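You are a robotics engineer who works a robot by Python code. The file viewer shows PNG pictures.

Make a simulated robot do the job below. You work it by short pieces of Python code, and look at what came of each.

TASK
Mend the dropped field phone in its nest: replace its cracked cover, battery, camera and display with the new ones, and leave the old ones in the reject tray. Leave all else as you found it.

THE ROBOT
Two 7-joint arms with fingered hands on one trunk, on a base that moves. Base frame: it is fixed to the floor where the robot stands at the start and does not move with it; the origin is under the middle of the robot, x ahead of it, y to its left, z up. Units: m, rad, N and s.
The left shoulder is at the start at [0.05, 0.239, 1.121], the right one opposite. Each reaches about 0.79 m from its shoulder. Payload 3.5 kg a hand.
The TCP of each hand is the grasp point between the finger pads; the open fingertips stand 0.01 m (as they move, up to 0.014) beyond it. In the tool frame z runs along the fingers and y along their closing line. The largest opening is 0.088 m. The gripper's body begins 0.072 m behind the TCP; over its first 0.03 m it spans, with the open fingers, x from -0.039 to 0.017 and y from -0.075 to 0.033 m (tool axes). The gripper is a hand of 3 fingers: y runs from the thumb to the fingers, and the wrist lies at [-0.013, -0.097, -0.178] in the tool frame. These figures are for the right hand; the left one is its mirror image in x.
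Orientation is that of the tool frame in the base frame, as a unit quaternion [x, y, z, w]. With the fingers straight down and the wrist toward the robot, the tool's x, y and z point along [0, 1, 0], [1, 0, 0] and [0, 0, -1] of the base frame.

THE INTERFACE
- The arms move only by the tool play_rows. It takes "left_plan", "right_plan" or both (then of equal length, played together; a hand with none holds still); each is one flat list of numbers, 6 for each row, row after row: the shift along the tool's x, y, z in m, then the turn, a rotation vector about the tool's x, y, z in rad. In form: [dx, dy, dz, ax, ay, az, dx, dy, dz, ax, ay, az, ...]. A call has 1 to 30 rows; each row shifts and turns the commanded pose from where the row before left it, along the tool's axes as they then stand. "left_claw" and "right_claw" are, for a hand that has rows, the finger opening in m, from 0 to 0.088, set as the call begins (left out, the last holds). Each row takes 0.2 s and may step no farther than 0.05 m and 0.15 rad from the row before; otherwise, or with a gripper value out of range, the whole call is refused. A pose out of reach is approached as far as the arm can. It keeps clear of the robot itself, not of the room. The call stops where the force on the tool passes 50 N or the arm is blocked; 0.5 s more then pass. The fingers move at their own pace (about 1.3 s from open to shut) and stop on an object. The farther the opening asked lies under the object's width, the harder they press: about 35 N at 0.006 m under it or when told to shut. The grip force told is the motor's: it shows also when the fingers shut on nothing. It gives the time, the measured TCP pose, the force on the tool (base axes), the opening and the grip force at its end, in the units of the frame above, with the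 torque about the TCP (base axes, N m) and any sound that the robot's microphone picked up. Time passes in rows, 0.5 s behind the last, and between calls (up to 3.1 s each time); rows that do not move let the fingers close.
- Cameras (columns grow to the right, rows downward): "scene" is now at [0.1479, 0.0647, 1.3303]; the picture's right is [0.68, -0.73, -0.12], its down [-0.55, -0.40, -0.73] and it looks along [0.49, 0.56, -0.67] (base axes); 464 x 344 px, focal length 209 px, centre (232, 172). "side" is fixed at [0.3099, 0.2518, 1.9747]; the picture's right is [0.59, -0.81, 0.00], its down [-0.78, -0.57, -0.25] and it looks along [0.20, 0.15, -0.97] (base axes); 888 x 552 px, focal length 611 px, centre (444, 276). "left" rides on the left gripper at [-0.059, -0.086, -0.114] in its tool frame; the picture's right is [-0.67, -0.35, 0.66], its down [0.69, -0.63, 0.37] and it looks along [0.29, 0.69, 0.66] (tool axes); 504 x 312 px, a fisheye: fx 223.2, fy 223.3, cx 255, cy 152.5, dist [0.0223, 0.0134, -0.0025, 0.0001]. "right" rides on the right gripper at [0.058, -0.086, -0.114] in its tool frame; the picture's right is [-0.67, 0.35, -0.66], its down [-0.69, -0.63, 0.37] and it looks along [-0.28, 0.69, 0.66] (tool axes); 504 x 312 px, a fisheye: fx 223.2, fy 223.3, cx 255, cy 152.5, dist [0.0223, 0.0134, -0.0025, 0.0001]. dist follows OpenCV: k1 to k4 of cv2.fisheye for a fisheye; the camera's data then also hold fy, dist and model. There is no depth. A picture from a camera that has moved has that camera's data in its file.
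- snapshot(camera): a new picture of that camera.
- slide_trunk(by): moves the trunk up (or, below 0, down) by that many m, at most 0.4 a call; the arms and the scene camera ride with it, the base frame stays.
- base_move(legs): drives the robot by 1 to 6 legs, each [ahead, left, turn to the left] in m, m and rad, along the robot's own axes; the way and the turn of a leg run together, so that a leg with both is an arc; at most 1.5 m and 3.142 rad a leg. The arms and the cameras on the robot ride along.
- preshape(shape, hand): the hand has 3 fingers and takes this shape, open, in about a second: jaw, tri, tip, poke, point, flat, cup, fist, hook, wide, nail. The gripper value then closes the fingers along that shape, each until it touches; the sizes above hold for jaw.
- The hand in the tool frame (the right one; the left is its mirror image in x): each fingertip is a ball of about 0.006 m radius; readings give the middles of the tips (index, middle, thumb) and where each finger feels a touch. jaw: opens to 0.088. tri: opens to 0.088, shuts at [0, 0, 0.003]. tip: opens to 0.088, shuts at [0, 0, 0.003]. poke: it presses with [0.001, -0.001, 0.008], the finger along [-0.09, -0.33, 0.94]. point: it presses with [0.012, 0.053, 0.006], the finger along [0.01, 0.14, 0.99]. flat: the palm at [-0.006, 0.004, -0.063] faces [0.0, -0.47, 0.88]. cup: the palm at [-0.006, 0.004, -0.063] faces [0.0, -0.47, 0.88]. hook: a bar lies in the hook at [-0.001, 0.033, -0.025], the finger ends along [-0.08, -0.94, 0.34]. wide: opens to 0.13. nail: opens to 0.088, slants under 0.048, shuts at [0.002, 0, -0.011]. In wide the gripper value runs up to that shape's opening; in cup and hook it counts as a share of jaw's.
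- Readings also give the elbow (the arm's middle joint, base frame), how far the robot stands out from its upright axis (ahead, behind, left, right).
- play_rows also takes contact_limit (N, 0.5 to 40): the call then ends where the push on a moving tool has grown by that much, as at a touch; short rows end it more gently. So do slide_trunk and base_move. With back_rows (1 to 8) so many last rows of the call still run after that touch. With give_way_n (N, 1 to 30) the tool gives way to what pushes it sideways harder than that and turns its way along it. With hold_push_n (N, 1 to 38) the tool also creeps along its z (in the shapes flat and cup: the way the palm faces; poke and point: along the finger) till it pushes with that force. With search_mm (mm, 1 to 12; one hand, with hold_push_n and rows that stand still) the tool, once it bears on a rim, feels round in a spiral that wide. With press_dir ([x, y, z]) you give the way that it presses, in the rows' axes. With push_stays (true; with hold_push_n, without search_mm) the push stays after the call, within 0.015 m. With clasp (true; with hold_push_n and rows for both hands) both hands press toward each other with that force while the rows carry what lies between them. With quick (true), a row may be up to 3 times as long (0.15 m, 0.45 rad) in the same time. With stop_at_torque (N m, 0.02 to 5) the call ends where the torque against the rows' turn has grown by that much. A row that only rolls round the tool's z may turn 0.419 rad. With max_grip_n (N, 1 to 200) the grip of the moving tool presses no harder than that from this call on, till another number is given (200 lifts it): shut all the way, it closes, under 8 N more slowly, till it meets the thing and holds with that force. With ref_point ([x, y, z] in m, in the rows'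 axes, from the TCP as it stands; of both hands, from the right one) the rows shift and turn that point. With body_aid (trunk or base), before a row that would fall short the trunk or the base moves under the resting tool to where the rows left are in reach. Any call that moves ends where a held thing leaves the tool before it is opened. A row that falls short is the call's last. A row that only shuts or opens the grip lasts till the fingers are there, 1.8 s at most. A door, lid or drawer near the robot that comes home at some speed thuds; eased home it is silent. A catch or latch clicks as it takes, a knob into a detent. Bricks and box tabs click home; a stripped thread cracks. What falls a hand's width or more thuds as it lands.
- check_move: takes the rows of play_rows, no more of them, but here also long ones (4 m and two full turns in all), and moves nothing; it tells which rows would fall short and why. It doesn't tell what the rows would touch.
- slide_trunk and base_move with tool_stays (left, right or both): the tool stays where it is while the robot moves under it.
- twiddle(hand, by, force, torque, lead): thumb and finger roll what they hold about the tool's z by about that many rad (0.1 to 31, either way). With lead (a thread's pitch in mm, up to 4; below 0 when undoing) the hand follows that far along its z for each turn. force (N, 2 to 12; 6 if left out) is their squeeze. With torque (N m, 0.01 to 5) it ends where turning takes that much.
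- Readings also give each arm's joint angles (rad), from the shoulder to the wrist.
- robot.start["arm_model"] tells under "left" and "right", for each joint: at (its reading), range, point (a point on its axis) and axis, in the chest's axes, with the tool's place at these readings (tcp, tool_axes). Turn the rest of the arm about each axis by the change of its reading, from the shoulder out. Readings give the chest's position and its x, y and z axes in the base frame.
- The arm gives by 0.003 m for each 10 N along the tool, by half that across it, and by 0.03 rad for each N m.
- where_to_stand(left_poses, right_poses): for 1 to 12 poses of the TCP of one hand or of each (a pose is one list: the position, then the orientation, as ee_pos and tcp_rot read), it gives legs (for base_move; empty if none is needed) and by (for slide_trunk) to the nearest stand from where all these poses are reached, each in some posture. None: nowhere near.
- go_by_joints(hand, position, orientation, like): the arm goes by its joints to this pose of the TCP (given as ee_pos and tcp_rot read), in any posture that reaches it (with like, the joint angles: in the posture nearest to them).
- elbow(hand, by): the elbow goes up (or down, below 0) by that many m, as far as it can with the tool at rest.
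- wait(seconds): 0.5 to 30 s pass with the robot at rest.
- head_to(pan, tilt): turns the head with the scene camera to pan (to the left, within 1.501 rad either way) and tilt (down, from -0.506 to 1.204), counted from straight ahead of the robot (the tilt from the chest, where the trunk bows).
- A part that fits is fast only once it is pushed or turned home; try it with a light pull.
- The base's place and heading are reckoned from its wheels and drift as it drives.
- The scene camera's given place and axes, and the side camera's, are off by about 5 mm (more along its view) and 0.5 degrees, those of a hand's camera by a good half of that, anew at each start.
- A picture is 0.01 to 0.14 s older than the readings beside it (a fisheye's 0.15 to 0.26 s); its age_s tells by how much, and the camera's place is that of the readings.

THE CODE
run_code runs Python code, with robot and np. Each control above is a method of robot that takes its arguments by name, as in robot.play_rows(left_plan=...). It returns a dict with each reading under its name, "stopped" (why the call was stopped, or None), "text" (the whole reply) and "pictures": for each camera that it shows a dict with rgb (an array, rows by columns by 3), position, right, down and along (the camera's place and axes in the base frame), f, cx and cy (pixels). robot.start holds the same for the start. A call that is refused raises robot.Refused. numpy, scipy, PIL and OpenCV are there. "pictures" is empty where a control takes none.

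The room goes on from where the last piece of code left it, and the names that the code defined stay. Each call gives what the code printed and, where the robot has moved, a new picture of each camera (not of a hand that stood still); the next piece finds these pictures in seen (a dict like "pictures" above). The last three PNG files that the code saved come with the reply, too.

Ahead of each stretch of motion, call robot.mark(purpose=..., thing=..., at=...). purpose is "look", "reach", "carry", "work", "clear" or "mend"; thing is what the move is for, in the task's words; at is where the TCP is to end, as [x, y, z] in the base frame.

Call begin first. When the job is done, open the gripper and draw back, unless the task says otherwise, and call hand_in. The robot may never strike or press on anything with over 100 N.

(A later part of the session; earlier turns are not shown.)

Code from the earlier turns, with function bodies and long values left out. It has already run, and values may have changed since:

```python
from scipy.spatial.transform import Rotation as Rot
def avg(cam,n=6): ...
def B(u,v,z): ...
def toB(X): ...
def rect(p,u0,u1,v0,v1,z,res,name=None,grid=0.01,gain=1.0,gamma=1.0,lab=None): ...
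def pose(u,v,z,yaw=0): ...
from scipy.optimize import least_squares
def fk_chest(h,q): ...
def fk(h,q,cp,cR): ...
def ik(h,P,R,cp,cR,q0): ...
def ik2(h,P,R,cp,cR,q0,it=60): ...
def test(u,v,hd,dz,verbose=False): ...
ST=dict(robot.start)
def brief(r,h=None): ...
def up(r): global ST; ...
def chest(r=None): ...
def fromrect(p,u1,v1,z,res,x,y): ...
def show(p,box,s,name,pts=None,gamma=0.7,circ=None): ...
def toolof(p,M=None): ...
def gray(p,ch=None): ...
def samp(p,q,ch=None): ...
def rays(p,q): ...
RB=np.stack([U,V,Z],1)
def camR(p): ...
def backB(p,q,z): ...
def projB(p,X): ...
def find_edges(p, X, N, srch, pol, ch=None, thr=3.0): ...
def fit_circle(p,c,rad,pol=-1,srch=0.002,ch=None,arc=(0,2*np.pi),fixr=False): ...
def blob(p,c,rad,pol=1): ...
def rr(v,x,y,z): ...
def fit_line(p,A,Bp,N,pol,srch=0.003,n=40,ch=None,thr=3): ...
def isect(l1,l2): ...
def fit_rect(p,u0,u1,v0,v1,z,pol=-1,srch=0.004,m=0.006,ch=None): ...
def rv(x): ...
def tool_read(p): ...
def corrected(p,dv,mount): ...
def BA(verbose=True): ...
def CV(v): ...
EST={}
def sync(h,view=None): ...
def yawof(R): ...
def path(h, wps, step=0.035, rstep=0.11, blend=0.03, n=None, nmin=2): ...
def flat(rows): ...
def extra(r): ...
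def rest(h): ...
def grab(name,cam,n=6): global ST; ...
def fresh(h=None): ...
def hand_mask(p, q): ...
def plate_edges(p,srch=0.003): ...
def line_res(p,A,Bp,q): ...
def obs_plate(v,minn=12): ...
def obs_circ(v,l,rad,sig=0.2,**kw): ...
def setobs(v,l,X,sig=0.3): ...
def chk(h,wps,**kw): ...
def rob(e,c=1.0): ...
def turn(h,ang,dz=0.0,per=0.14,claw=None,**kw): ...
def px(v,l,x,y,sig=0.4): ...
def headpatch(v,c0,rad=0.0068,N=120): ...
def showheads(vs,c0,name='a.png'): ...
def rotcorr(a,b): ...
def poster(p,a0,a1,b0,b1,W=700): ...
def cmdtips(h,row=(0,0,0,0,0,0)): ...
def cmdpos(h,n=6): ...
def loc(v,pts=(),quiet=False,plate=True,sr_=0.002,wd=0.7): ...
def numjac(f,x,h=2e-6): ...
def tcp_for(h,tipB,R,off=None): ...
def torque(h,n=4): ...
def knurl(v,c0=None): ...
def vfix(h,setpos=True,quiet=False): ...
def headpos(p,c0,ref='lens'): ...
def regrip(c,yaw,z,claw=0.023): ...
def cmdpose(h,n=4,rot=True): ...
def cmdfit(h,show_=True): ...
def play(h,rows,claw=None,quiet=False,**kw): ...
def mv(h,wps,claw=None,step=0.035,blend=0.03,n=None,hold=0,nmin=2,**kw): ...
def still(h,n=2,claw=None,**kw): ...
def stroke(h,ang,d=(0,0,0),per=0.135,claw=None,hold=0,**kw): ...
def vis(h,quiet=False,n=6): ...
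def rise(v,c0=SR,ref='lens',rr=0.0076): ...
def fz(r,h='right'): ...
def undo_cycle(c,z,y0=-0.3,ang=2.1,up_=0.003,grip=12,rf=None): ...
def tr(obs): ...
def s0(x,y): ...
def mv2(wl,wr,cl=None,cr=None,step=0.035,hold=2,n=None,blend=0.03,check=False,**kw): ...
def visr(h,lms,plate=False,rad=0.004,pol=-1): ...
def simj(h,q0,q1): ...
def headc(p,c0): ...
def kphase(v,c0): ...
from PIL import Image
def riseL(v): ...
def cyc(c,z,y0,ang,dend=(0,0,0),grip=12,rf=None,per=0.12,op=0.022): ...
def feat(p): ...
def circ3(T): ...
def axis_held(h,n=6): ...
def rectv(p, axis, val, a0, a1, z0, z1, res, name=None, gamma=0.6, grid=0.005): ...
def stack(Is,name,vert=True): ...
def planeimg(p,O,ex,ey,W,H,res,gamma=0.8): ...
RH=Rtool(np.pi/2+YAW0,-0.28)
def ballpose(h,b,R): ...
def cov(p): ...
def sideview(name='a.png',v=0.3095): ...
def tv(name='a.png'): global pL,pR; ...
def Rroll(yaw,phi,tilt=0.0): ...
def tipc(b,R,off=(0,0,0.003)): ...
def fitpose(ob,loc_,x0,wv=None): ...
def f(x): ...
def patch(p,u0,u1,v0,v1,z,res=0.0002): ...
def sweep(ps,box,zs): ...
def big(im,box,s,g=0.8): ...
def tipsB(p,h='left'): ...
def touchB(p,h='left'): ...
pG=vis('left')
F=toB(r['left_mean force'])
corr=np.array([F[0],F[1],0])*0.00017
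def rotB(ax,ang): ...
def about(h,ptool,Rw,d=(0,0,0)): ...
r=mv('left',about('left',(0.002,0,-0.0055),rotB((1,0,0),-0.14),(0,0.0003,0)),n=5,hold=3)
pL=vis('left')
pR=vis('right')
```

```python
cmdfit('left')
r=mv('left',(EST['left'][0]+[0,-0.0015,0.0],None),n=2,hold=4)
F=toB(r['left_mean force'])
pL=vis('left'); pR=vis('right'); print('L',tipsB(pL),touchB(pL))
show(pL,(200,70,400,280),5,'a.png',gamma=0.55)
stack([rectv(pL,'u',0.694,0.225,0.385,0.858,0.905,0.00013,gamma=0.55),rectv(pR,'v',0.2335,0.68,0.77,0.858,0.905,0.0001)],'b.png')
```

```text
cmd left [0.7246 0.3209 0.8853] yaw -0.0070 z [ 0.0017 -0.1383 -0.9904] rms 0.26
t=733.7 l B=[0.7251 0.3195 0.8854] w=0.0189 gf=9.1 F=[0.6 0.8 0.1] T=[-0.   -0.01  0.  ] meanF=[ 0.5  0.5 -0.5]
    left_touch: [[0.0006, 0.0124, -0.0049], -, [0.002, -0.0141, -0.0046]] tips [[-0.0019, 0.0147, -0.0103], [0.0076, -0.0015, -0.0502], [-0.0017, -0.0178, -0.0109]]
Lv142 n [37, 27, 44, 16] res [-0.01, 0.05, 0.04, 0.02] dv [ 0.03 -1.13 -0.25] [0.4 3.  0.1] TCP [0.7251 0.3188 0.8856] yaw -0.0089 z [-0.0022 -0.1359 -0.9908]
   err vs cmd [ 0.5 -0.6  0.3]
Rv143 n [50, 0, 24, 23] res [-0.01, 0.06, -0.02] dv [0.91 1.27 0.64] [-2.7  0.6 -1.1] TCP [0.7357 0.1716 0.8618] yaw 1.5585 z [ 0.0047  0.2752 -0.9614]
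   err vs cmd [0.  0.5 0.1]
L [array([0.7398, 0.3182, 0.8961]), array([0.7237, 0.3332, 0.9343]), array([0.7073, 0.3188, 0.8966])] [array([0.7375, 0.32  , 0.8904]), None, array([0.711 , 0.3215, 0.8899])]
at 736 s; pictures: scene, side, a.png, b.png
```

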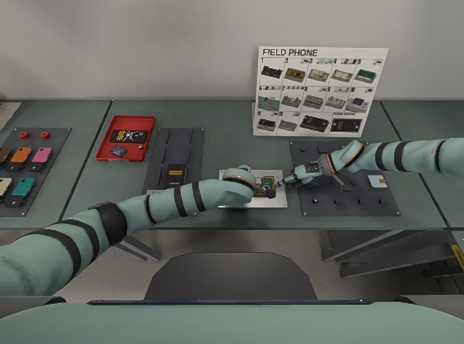

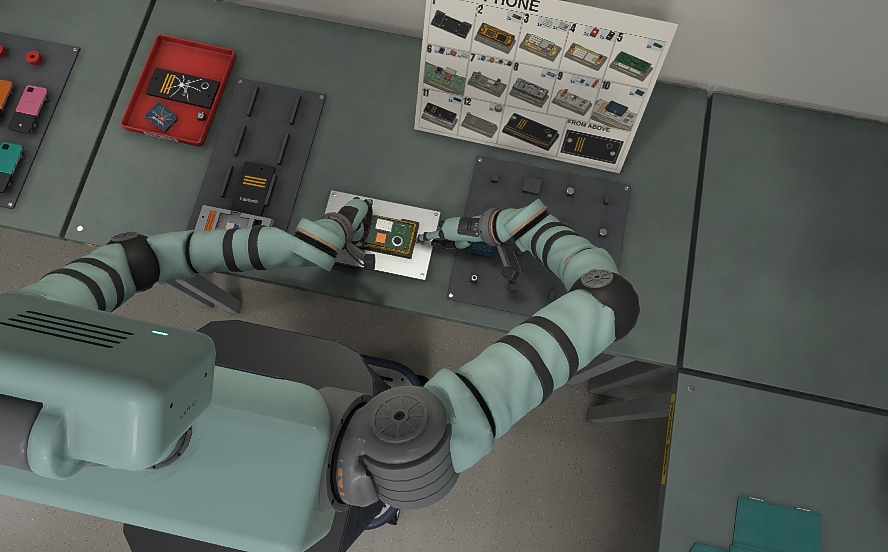

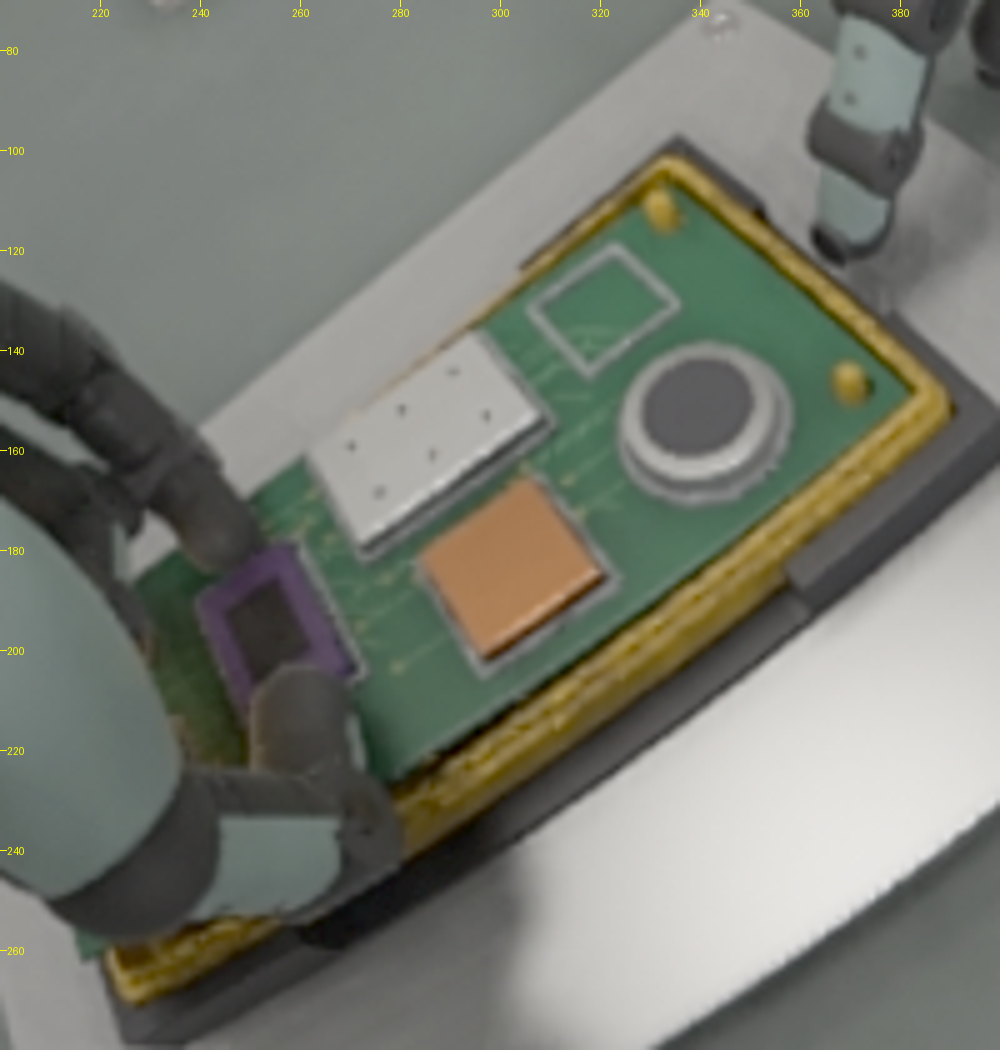

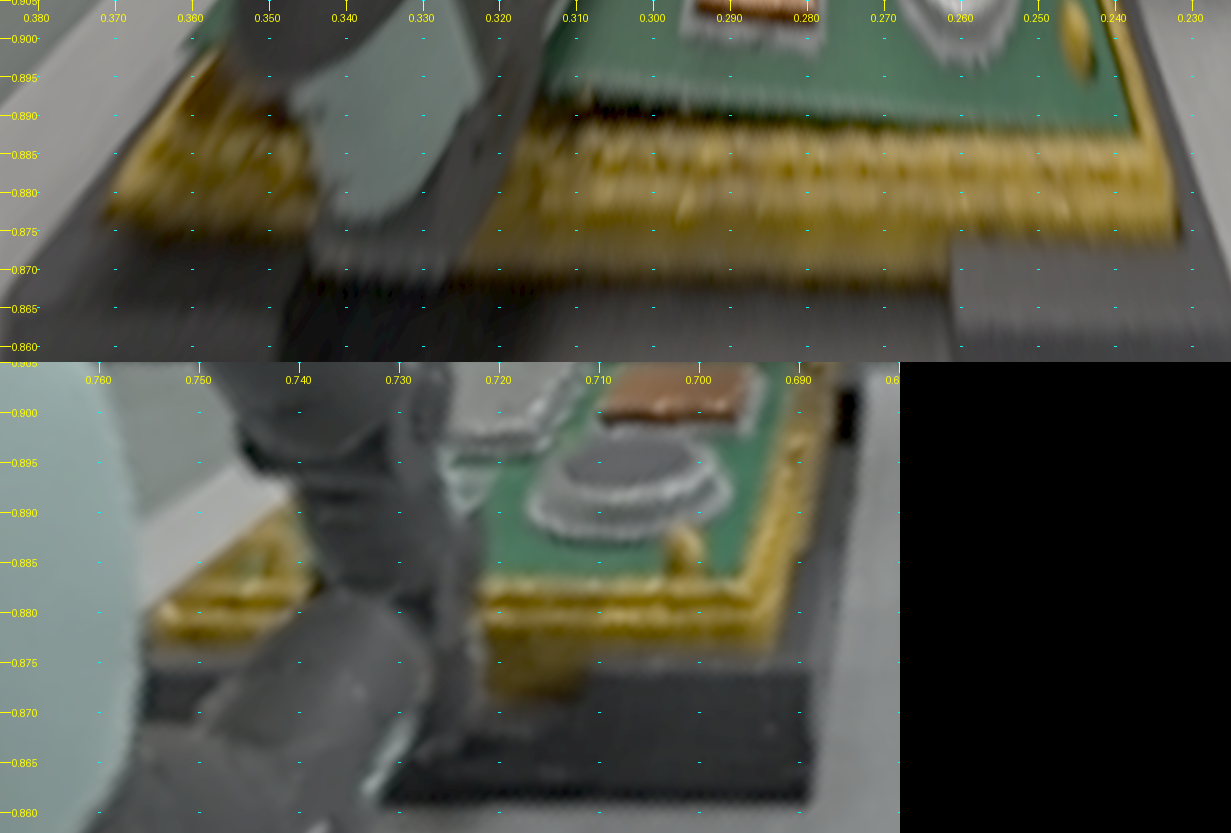

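```python
r=mv('left',(EST['left'][0]+[0.0001,-0.0002,0.0065],None),n=3,hold=1)
pL=vis('left',n=3); pR=vis('right',n=3); print('L',tipsB(pL),touchB(pL))
show(pL,(200,70,400,280),5,'a.png',gamma=0.55)
stack([rectv(pL,'u',0.694,0.225,0.385,0.858,0.905,0.00013,gamma=0.55),rectv(pR,'v',0.2335,0.68,0.77,0.858,0.905,0.0001)],'b.png')
```

```text
t=739.2 l B=[0.7255 0.3198 0.8907] w=0.0193 gf=8.9 F=[-0.2 -0.   0.9] T=[0.02 0.01 0.  ]
    left_touch: [[0.0027, 0.0126, -0.0056], -, [0.0025, -0.0143, -0.0053]] tips [[-0.0019, 0.0147, -0.0103], [0.0076, -0.0015, -0.0502], [-0.0017, -0.0178, -0.0109]]
Lv144 n [37, 27, 46, 16] res [-0.02, 0.03, -0.01, 0.0] dv [ 0.92 -0.67  0.05] [ 0.7  2.5 -0.4] TCP [0.7258 0.319  0.8913] yaw -0.0093 z [-0.0039 -0.1387 -0.9903]
   err vs cmd [ 1.1 -0.1 -0.5]
Rv145 n [50, 0, 24, 27] res [-0.01, 0.06, -0.05] dv [0.97 1.08 0.74] [-1.9 -0.1 -1.5] TCP [0.7357 0.1714 0.8619] yaw 1.5585 z [ 0.0055  0.2761 -0.9612]
   err vs cmd [0.  0.3 0.2]
L [array([0.7405, 0.3185, 0.9017]), array([0.7245, 0.3336, 0.9399]), array([0.708 , 0.319 , 0.9024])] [array([0.7384, 0.3224, 0.8964]), None, array([0.7115, 0.3224, 0.8962])]
at 741 s; pictures: scene, left, side, a.png, b.png
```

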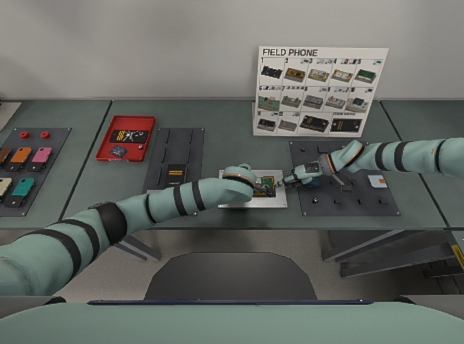

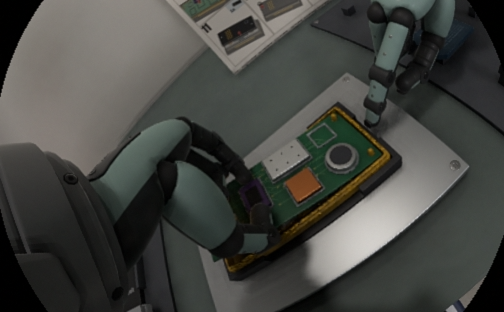

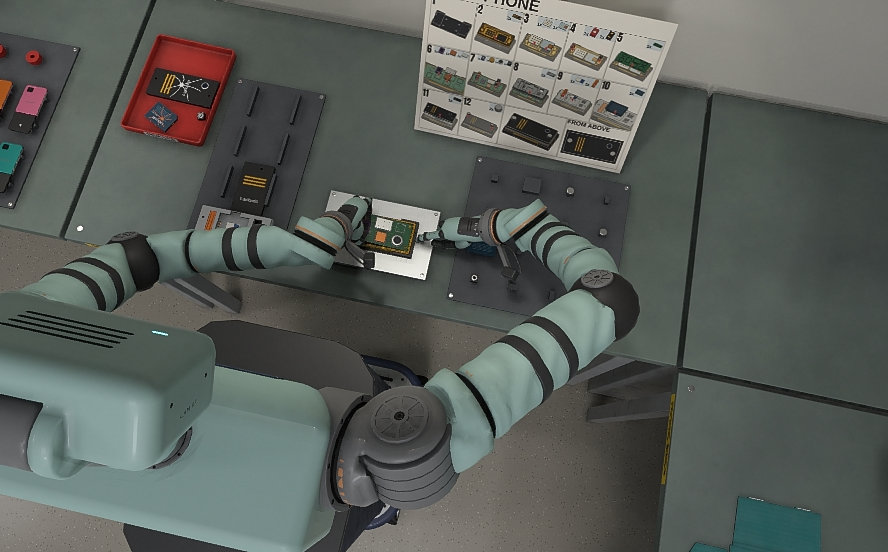

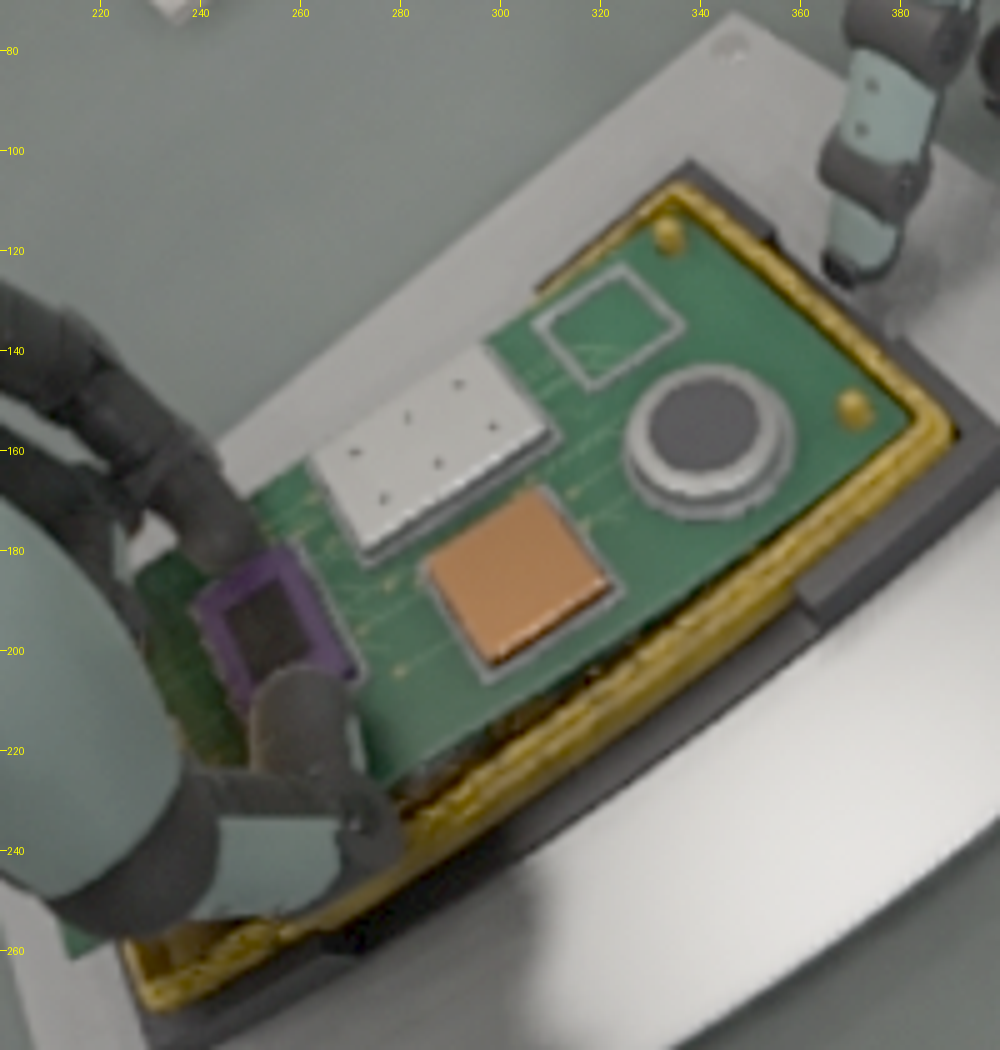

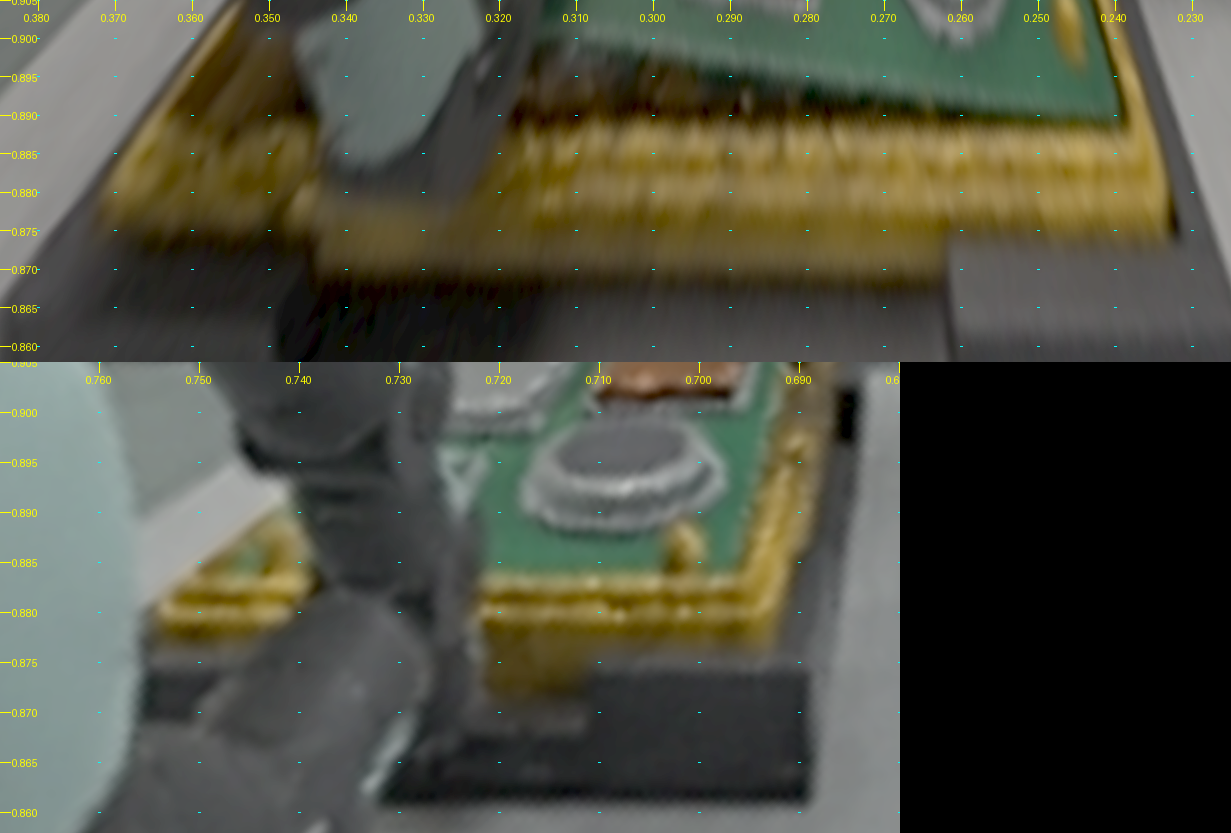

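```python
def fitplane(vref,vnew,zref,boxes,x0=None,res=0.0003,blur=1.0,c0=(0.7245,0.3025,0.881),prior=None,quiet=False):
    # rigid pose of a textured part in view(s) vnew, against its look in view vref (boxes: u0,u1,v0,v1,z)
    pr=CV(vref); X=[];ids=[]
    for k,(u0,u1,v0,v1,z) in enumerate(boxes):
        UU,VV=np.meshgrid(np.arange(u0,u1,res),np.arange(v0,v1,res)); X.append(np.stack([UU.ravel(),VV.ravel(),0*UU.ravel()+z],1)); ids+= [k]*UU.size
    X=np.vstack(X); ids=np.array(ids); c0=np.array(c0)
    from scipy.ndimage import map_coordinates,gaussian_filter
    def samp(im,p,Y):
        q=projB(p,Y)-0.5; return np.stack([map_coordinates(im[...,c],[q[:,1],q[:,0]],order=1,mode='nearest') for c in range(3)],1)
    def nrm(A):
        A=A.copy()
        for k in range(len(boxes)):
            m=ids==k; A[m]-=A[m].mean(0); A[m]/=A[m].std()+3
        return A
    x=np.zeros(6) if x0 is None else np.array(x0,float); vs=[vnew] if isinstance(vnew,str) else vnew; Ps=[CV(v) for v in vs]
    for bl in (2.0*blur,0.8*blur):
        A=nrm(samp(gaussian_filter(pr['rgb'].astype(float),(bl,bl,0)),pr,X)); ims=[gaussian_filter(p['rgb'].astype(float),(bl,bl,0)) for p in Ps]
        def f(x):
            Y=(X-c0)@Rot.from_rotvec(x[3:]).as_matrix().T+c0+x[:3]
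            o=[(nrm(samp(im,p,Y))-A).ravel() for im,p in zip(ims,Ps)]
            if prior is not None: o.append((x-prior[0])/prior[1]*5)
            return np.concatenate(o)
        s=least_squares(f,x,jac=lambda x:np.stack([(f(x+d)-f(x-d))/(2*d.sum()) for d in np.diag([1e-4]*3+[2e-3]*3)],1),x_scale=[1e-3]*3+[2e-2]*3,loss='soft_l1',f_scale=0.5,max_nfev=25); x=s.x
    if not quiet: print(vnew,'d mm',np.round(x[:3]*1e3,2),'rot',np.round(x[3:],4),'rms %.2f'%np.sqrt(np.mean(s.fun**2)))
    return x
BOARDBOX=[(0.7275,0.7485,0.248,0.269,0.881),(0.701,0.724,0.248,0.271,0.8835),(0.700,0.7225,0.279,0.3015,0.8832),(0.726,0.747,0.273,0.3065,0.883),(0.718,0.738,0.311,0.329,0.8838)]
xb=fitplane('Lv127','Lv144',0.881,BOARDBOX,x0=[0,0,0.0125,0.19,0,0])
def bpt(x,P,c0=(0.7245,0.3025,0.881)): return Rot.from_rotvec(x[3:]).apply(np.array(P)-c0)+c0+x[:3]
for P in ((0.698,0.292,0.8802),(0.751,0.292,0.8802),(0.7245,0.238,0.8802),(0.7245,0.345,0.8802)): print(bpt(xb,P))
cmdfit('right'); cmdfit('left')
for yw,ph,vv in ((0.15,1.1,0.292),(0.0,1.1,0.292),(0.15,0.95,0.292),(0.25,0.9,0.29),(0.3,0.8,0.29)):
    R=Rroll(yw,ph); tp=tipc((0.7245,vv,0.891),R); print(yw,ph,'cam',tp+toB(R@np.array([0.058,-0.086,-0.114])),'wrist',tp+toB(R@np.array([-0.013,-0.097,-0.178])))
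    chk('right',[((0.735,0.16,0.92),RH),(tp+[0,-0.055,0.025],R),(tp,R)],step=0.04)
```

```text
Lv144 d mm [-1.19  0.26 12.01] rot [0.1592 0.0202 0.009 ] rms 0.35
[0.6969 0.2922 0.8911]
[0.7499 0.2928 0.89  ]
[0.7238 0.2392 0.882 ]
[0.723  0.3448 0.899 ]
 cmd right [0.7356 0.1706 0.8616] yaw 1.5610 z [ 0.0038  0.2768 -0.9609] rms 0.27
 cmd left [0.7246 0.3192 0.8919] yaw -0.0070 z [ 0.0016 -0.1383 -0.9904] rms 0.28
0.15 1.1 cam [0.6511 0.2021 0.9958] wrist [0.6536 0.1122 0.9615]
every row is in reach
right fingertips at the last pose, as now bent (base frame): [[0.584, 0.595, 0.903], [0.563, 0.519, 0.907], [0.571, 0.564, 0.916]]
0.0 1.1 cam [0.6385 0.214  0.9958] wrist [0.6275 0.1248 0.9615]
every row is in reach
right fingertips at the last pose, as now bent (base frame): [[0.588, 0.588, 0.903], [0.556, 0.516, 0.907], [0.57, 0.56, 0.915]]
0.15 0.95 cam [0.6486 0.2184 1.0062] wrist [0.6517 0.1245 0.9857]
every row is in reach
right fingertips at the last pose, as now bent (base frame): [[0.583, 0.596, 0.902], [0.561, 0.521, 0.914], [0.569, 0.567, 0.918]]
0.25 0.9 cam [0.6549 0.2149 1.0092] wrist [0.6676 0.1208 0.9933]
every row is in reach
right fingertips at the last pose, as now bent (base frame): [[0.58, 0.599, 0.902], [0.565, 0.523, 0.916], [0.568, 0.569, 0.918]]
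0.3 0.8 cam [0.6552 0.223  1.0141] wrist [0.6729 0.1286 1.0078]
every row is in reach
right fingertips at the last pose, as now bent (base frame): [[0.578, 0.601, 0.902], [0.565, 0.526, 0.921], [0.566, 0.572, 0.919]]
at 745 s; pictures: scene, side
```

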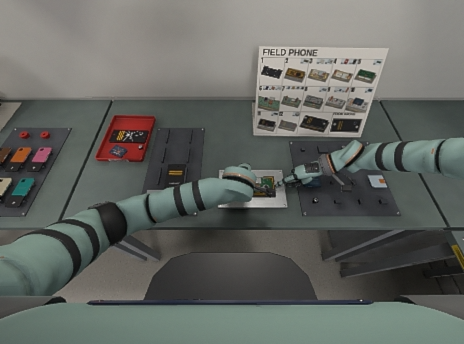

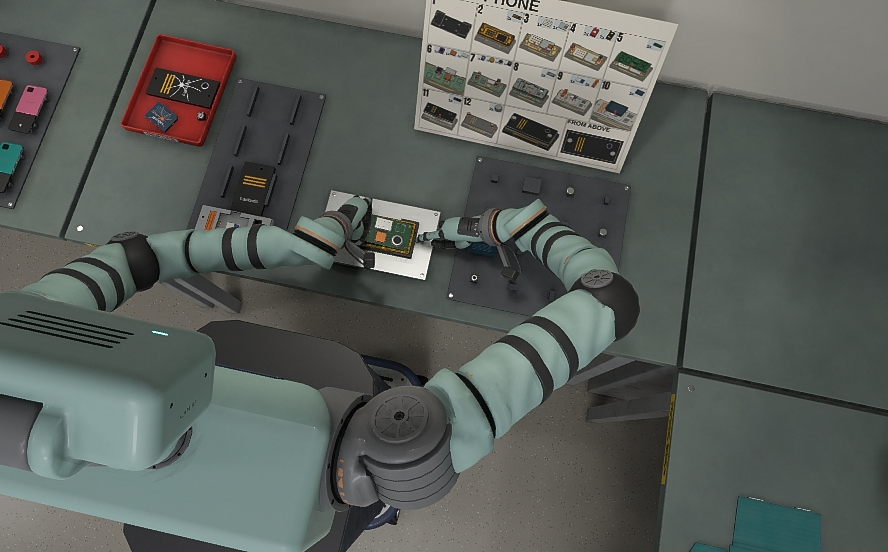

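```python
pL=vis('left')
for v,x0 in (('Lv137',[0]*6),('Lv138',[0,0,0.008,0.12,0,0]),('Lv140',[0,0,0.008,0.12,0,0]),('Lv142',[0,0,0.008,0.12,0,0]),('Lv144',xb),(pL['name'],xb)):
    x=fitplane('Lv127',v,0.881,BOARDBOX,x0=x0); p=CV(v)
    print('   right end z',bpt(x,(0.7245,0.238,0.8802))[2].round(4),'chip in tool',np.round(p['tR'].T@(RB@bpt(x,(0.7247,0.321,0.881))-p['tp'])*1e3,1))
print(ST['left_grip_width'],ST['left_touch'])
```

```text
Lv146 n [37, 27, 46, 16] res [0.0, 0.05, -0.02, 0.05] dv [ 0.97 -0.65  0.07] [ 0.8  2.8 -0.6] TCP [0.7258 0.3191 0.8913] yaw -0.0095 z [-0.004  -0.1386 -0.9903]
   err vs cmd [ 1.2 -0.2 -0.6]
Lv137 d mm [-0.97  0.71 -0.15] rot [-0.0045 -0.0013  0.0001] rms 0.19
   right end z 0.8803 chip in tool [ 1.3 -1.8 -5.7]
Lv138 d mm [-1.91  0.02  8.68] rot [ 0.1204 -0.0058  0.0105] rms 0.27
   right end z 0.8811 chip in tool [ 1.2 -2.3 -5.7]
Lv140 d mm [-1.54  1.1   8.05] rot [0.105  0.0007 0.0027] rms 0.33
   right end z 0.8815 chip in tool [ 1.1 -2.4 -5.3]
Lv142 d mm [-1.88 -0.3   7.66] rot [0.0932 0.0313 0.0085] rms 0.33
   right end z 0.8819 chip in tool [ 1.1 -2.4 -5. ]
Lv144 d mm [-1.19  0.26 12.01] rot [0.1592 0.0202 0.009 ] rms 0.35
   right end z 0.882 chip in tool [ 1.3 -2.4 -4.9]
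Lv146 d mm [-1.11  0.31 11.97] rot [0.1577 0.0216 0.0081] rms 0.34
   right end z 0.882 chip in tool [ 1.3 -2.4 -4.8]
0.0193 [[0.0027, 0.0126, -0.0056], None, [0.0025, -0.0143, -0.0053]]
at 748 s; pictures: none, as the robot has not moved
```

```python
RP=Rroll(0.13,1.0); bc=np.array([0.7235,0.2935,0.8907]); tp=tipc(bc,RP)
robot.mark(purpose='reach',thing='circuit board, by its edges',at=list(map(float,RB@tp)))
w=[(EST['right'][0]+[0,-0.008,0.035],RH),((0.728,0.185,0.925),Rot.from_matrix(RH).as_matrix()@rv(Rot.from_matrix(RH.T@RP).as_rotvec()*0.55)),(tp+[0,-0.055,0.02],RP)]
rows,end=path('right',w,step=0.025); print(len(rows)); print(robot.check_move(right_plan=flat(rows))['text'])
r=mv('right',w,step=0.025)
print('left',r['left_grip_width'],r.get('left_touch'),toB(r['left_wrist_force']),toB(r['right_elbow']))
r=up(robot.preshape(shape='tip',hand='right')); cmdfit('right')
pL=vis('left',n=4); pR=vis('right',n=4)
x=fitplane('Lv127',pL['name'],0.881,BOARDBOX,x0=xb); print(ST['left_grip_width'],ST.get('left_touch'))
Image.fromarray((255*(pR['rgb']/255.)**0.7).astype(np.uint8)).resize((1008,624),Image.LANCZOS).save('a.png')
```

```text
18
every row is in reach
right fingertips at the last pose, as now bent (base frame): [[0.605, 0.546, 0.922], [0.582, 0.471, 0.932], [0.59, 0.516, 0.937]]
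t=752.6 r B=[0.7239 0.2364 0.9122] w=0.0806 gf=0.1 F=[-0.1  0.1 -0.3] T=[ 0.01 -0.    0.  ]
left 0.0189 [[0.0021, 0.0119, -0.0049], None, [0.0006, -0.0141, -0.004]] [-0.6795  0.1957 -1.4   ] [ 0.4891 -0.1048  1.1682]
 cmd right [0.724  0.2363 0.9123] yaw 0.1302 z [-0.1095  0.8345 -0.54  ] rms 0.37
Lv147 n [37, 27, 44, 16] res [-0.03, 0.04, -0.01, 0.03] dv [ 0.99 -0.49 -0.1 ] [ 0.5  1.6 -1. ] TCP [0.7258 0.3192 0.8912] yaw -0.0104 z [-0.0031 -0.1389 -0.9902]
   err vs cmd [ 1.2  0.  -0.7]
Rv148 n [40, 17, 13, 26] res [-0.0, 0.04, 0.01, -0.01] dv [0.57 0.69 0.28] [ 0.8 -0.2 -2.5] TCP [0.7241 0.2369 0.9127] yaw 0.1285 z [-0.1098  0.8363 -0.5371]
   err vs cmd [0.1 0.7 0.3]
Lv147 d mm [-0.89  0.32 11.71] rot [0.1575 0.0242 0.0169] rms 0.37
0.0189 [[0.0022, 0.0116, -0.0056], None, [0.0002, -0.0145, -0.0038]]
at 756 s; pictures: scene, right, side, a.png
```

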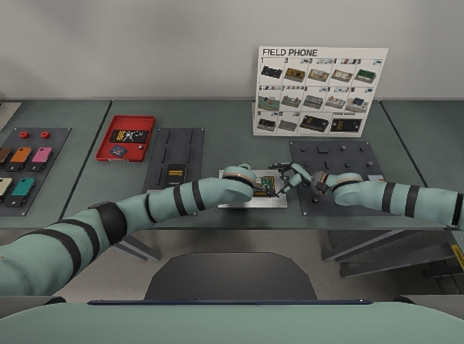

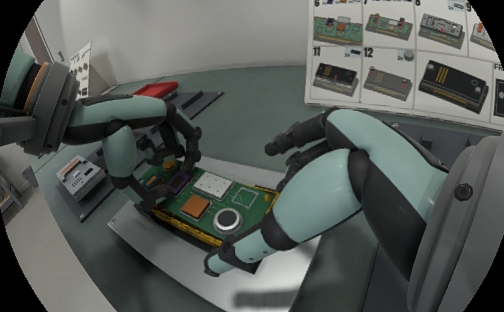

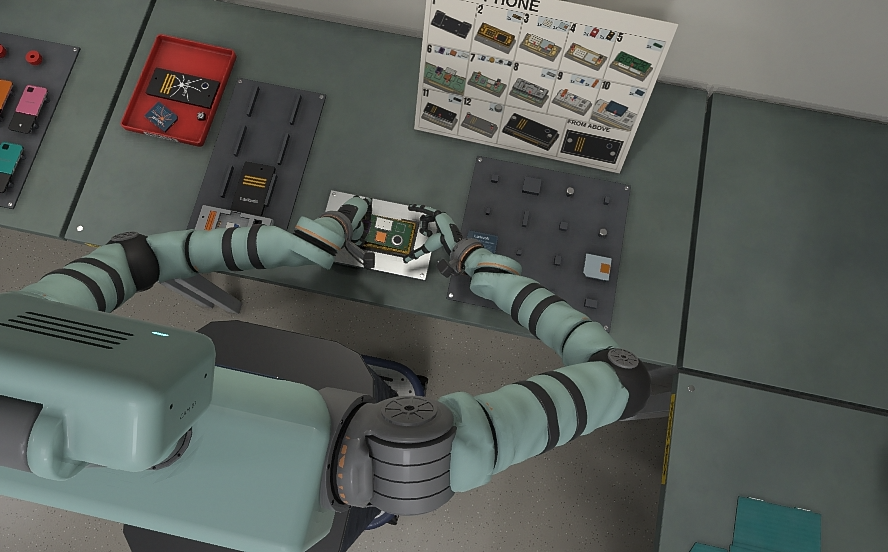

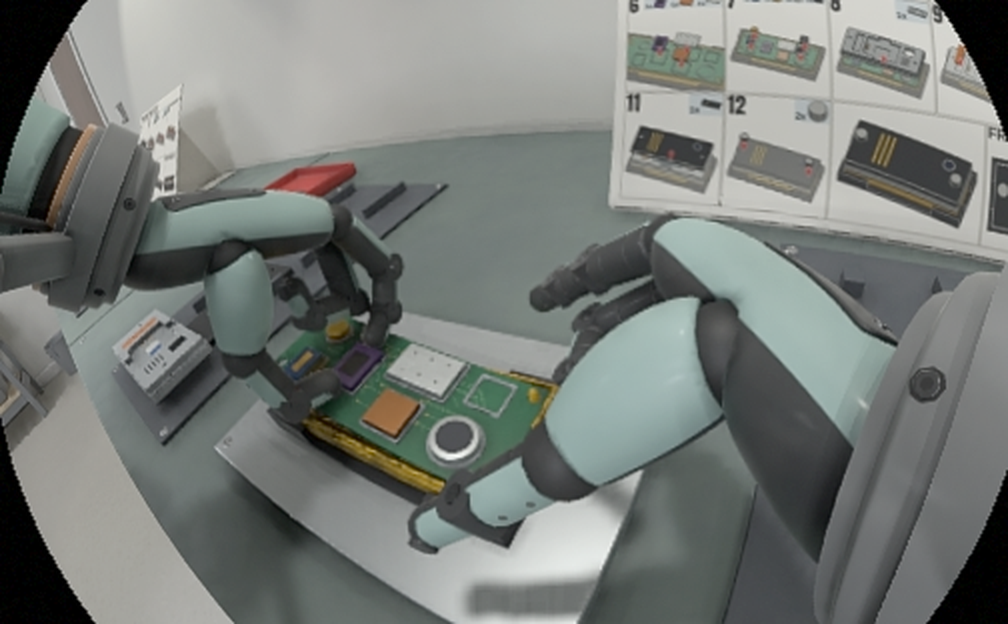

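```python
r=mv('right',[(tp+[0,-0.02,0.004],RP),(tp+[0,0,0.0003],RP)],step=0.015,blend=0.015,claw=0.068,hold=3)
pL=vis('left',n=4); pR=vis('right',n=4)
x=fitplane('Lv127',[pL['name'],pR['name']],0.881,BOARDBOX,x0=xb); xb=x; print(ST['left_grip_width'],ST.get('left_touch'))
T=tipsB(pR,'right'); print(T,touchB(pR,'right'))
print('edges',bpt(x,(0.698,T[2][1],0.8802)),bpt(x,(0.751,T[0][1],0.8802)))
show(pR,(150,100,330,280),5.5,'a.png',gamma=0.55); show(pL,(200,80,400,280),5,'b.png',gamma=0.55)
```

```text
t=760.2 r B=[0.7227 0.2908 0.8923] w=0.0684 gf=0.0 F=[-0.1  0.5 -0.2] T=[0.   0.   0.01] meanF=[0.  0.  0.2]
Lv149 n [37, 16, 31, 16] res [-0.01, 0.06, 0.01, 0.02] dv [ 0.98 -0.48 -0.07] [ 0.7  0.8 -1.8] TCP [0.7258 0.3192 0.8912] yaw -0.0107 z [-0.0022 -0.1389 -0.9903]
   err vs cmd [ 1.3  0.  -0.7]
Rv150 n [30, 11, 8, 22] res [0.02, -0.2, 0.08, 0.0] dv [ 1.26  1.69 -0.48] [ 0.4 -1.1 -1. ] TCP [0.724  0.2924 0.892 ] yaw 0.1283 z [-0.109   0.8359 -0.5379]
   err vs cmd [ 0.2  1.4 -0.7]
['Lv149', 'Rv150'] d mm [-0.88  0.89 11.31] rot [0.1699 0.0565 0.0188] rms 0.82
0.0188 [[0.0023, 0.012, -0.0053], None, [0.0018, -0.0142, -0.0045]]
[array([0.7629, 0.3003, 0.8905]), array([0.7258, 0.2549, 0.9056]), array([0.6829, 0.291 , 0.8912])] []
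edges [0.6973 0.2916 0.891 ] [0.7501 0.3019 0.8897]
at 762 s; pictures: scene, right, side, a.png, b.png
```

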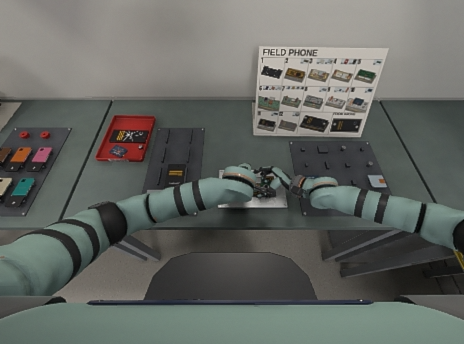

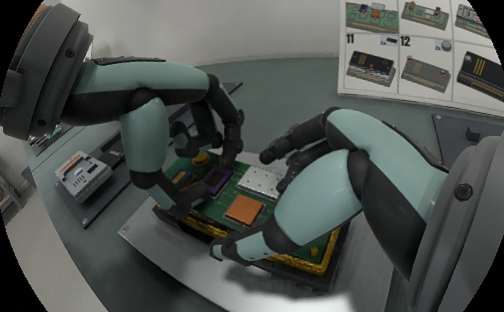

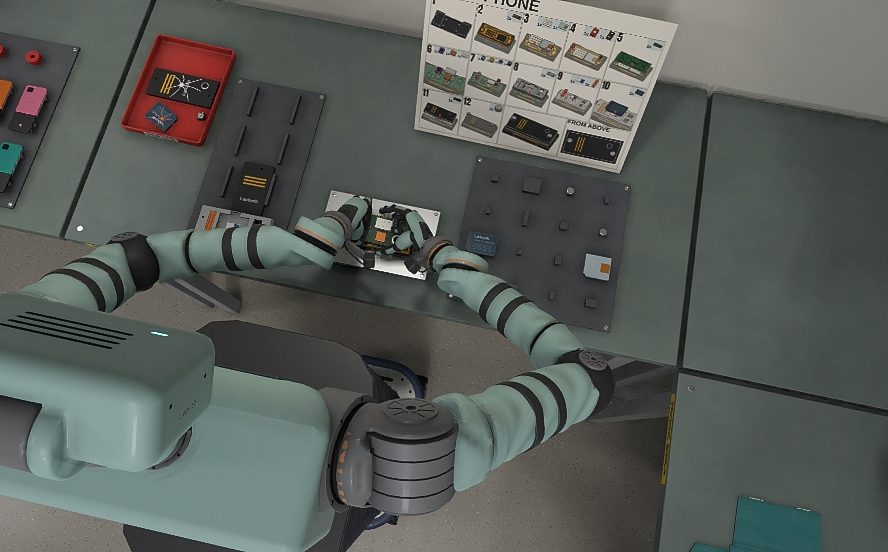

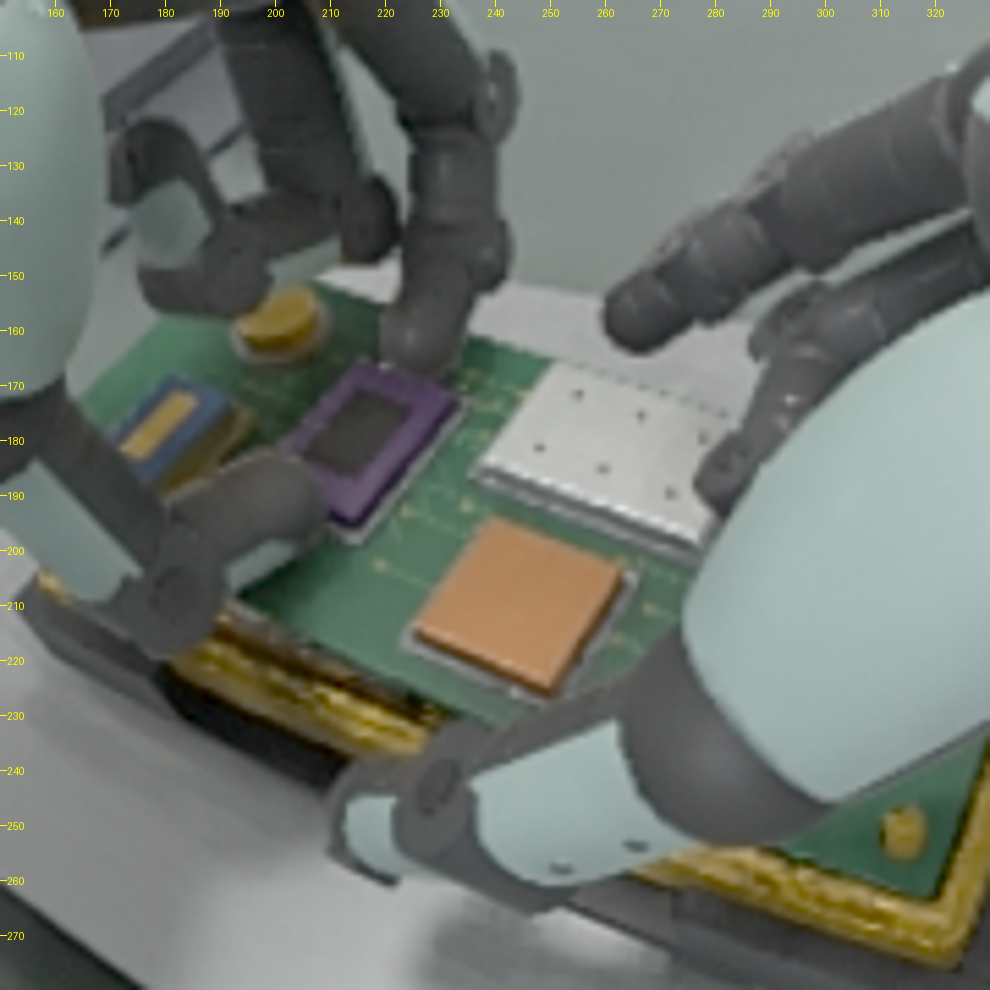

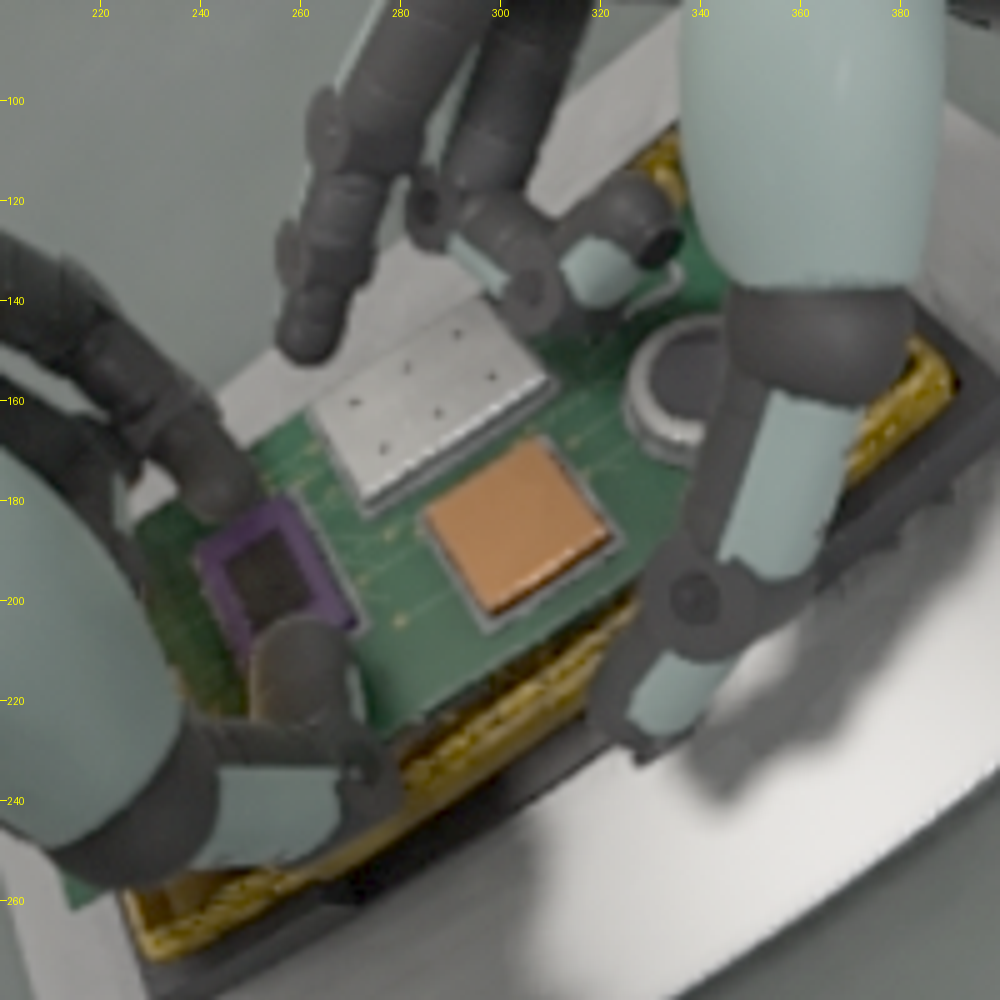

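```python
cmdfit('right')
r=mv('right',(EST['right'][0]+[0.0007,0,-0.0003],None),n=1,hold=3,claw=0.04,max_grip_n=7.5); cmdfit('right')
print('left',r['left_grip_width'],r.get('left_touch'),toB(r['left_wrist_force']))
pL=vis('left',n=4); pR=vis('right',n=4)
BB2=BOARDBOX[2:]
x=fitplane('Lv127',[pL['name']],0.881,BB2,x0=xb)
T=tipsB(pR,'right'); print(T,touchB(pR,'right'))
show(pR,(150,100,330,280),5.5,'a.png',gamma=0.55); show(pL,(200,80,400,280),5,'b.png',gamma=0.55)
```

```text
cmd right [0.7237 0.2908 0.8927] yaw 0.1303 z [-0.1094  0.834  -0.5409] rms 0.26
t=766.7 r B=[0.7252 0.2909 0.8925] w=0.0408 gf=0.0 F=[-0.4  0.7 -0.3] T=[0.01 0.01 0.01] meanF=[0.6 0.4 1.5]
  > stopped in row 4 (right hand): the held thing left the tool; the commanded pose is now the measured one
 cmd right [0.7242 0.2912 0.8926] yaw 0.1293 z [-0.1087  0.8363 -0.5373] rms 0.23
 cmd right [0.7243 0.2911 0.8927] yaw 0.1293 z [-0.1087  0.8363 -0.5373] rms 0.26
left 0.0038 None [0.0728 0.4058 0.3   ]
Lv151 n [37, 17, 32, 16] res [-0.02, 0.08, -0.01, 0.03] dv [ 0.92 -0.45  0.01] [ 0.8  0.9 -1.6] TCP [0.7258 0.3193 0.8914] yaw -0.0105 z [-0.0024 -0.1387 -0.9903]
   err vs cmd [ 1.2  0.1 -0.5]
Rv152 n [29, 9, 8, 32] res [-0.04, -0.14, 0.07, -0.01] dv [-0.2   1.31 -0.16] [ 0.2 -0.9  0.5] TCP [0.725  0.2923 0.8925] yaw 0.1292 z [-0.1102  0.8366 -0.5367]
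   err vs cmd [ 0.6  1.3 -0.2]
['Lv151'] d mm [-3.26  0.99  6.63] rot [0.0658 0.3743 0.0586] rms 0.62
[array([0.7525, 0.2992, 0.8899]), array([0.7268, 0.2548, 0.9074]), array([0.6975, 0.2911, 0.8918])] []
at 767 s; pictures: scene, right, left, side, a.png, b.png
```

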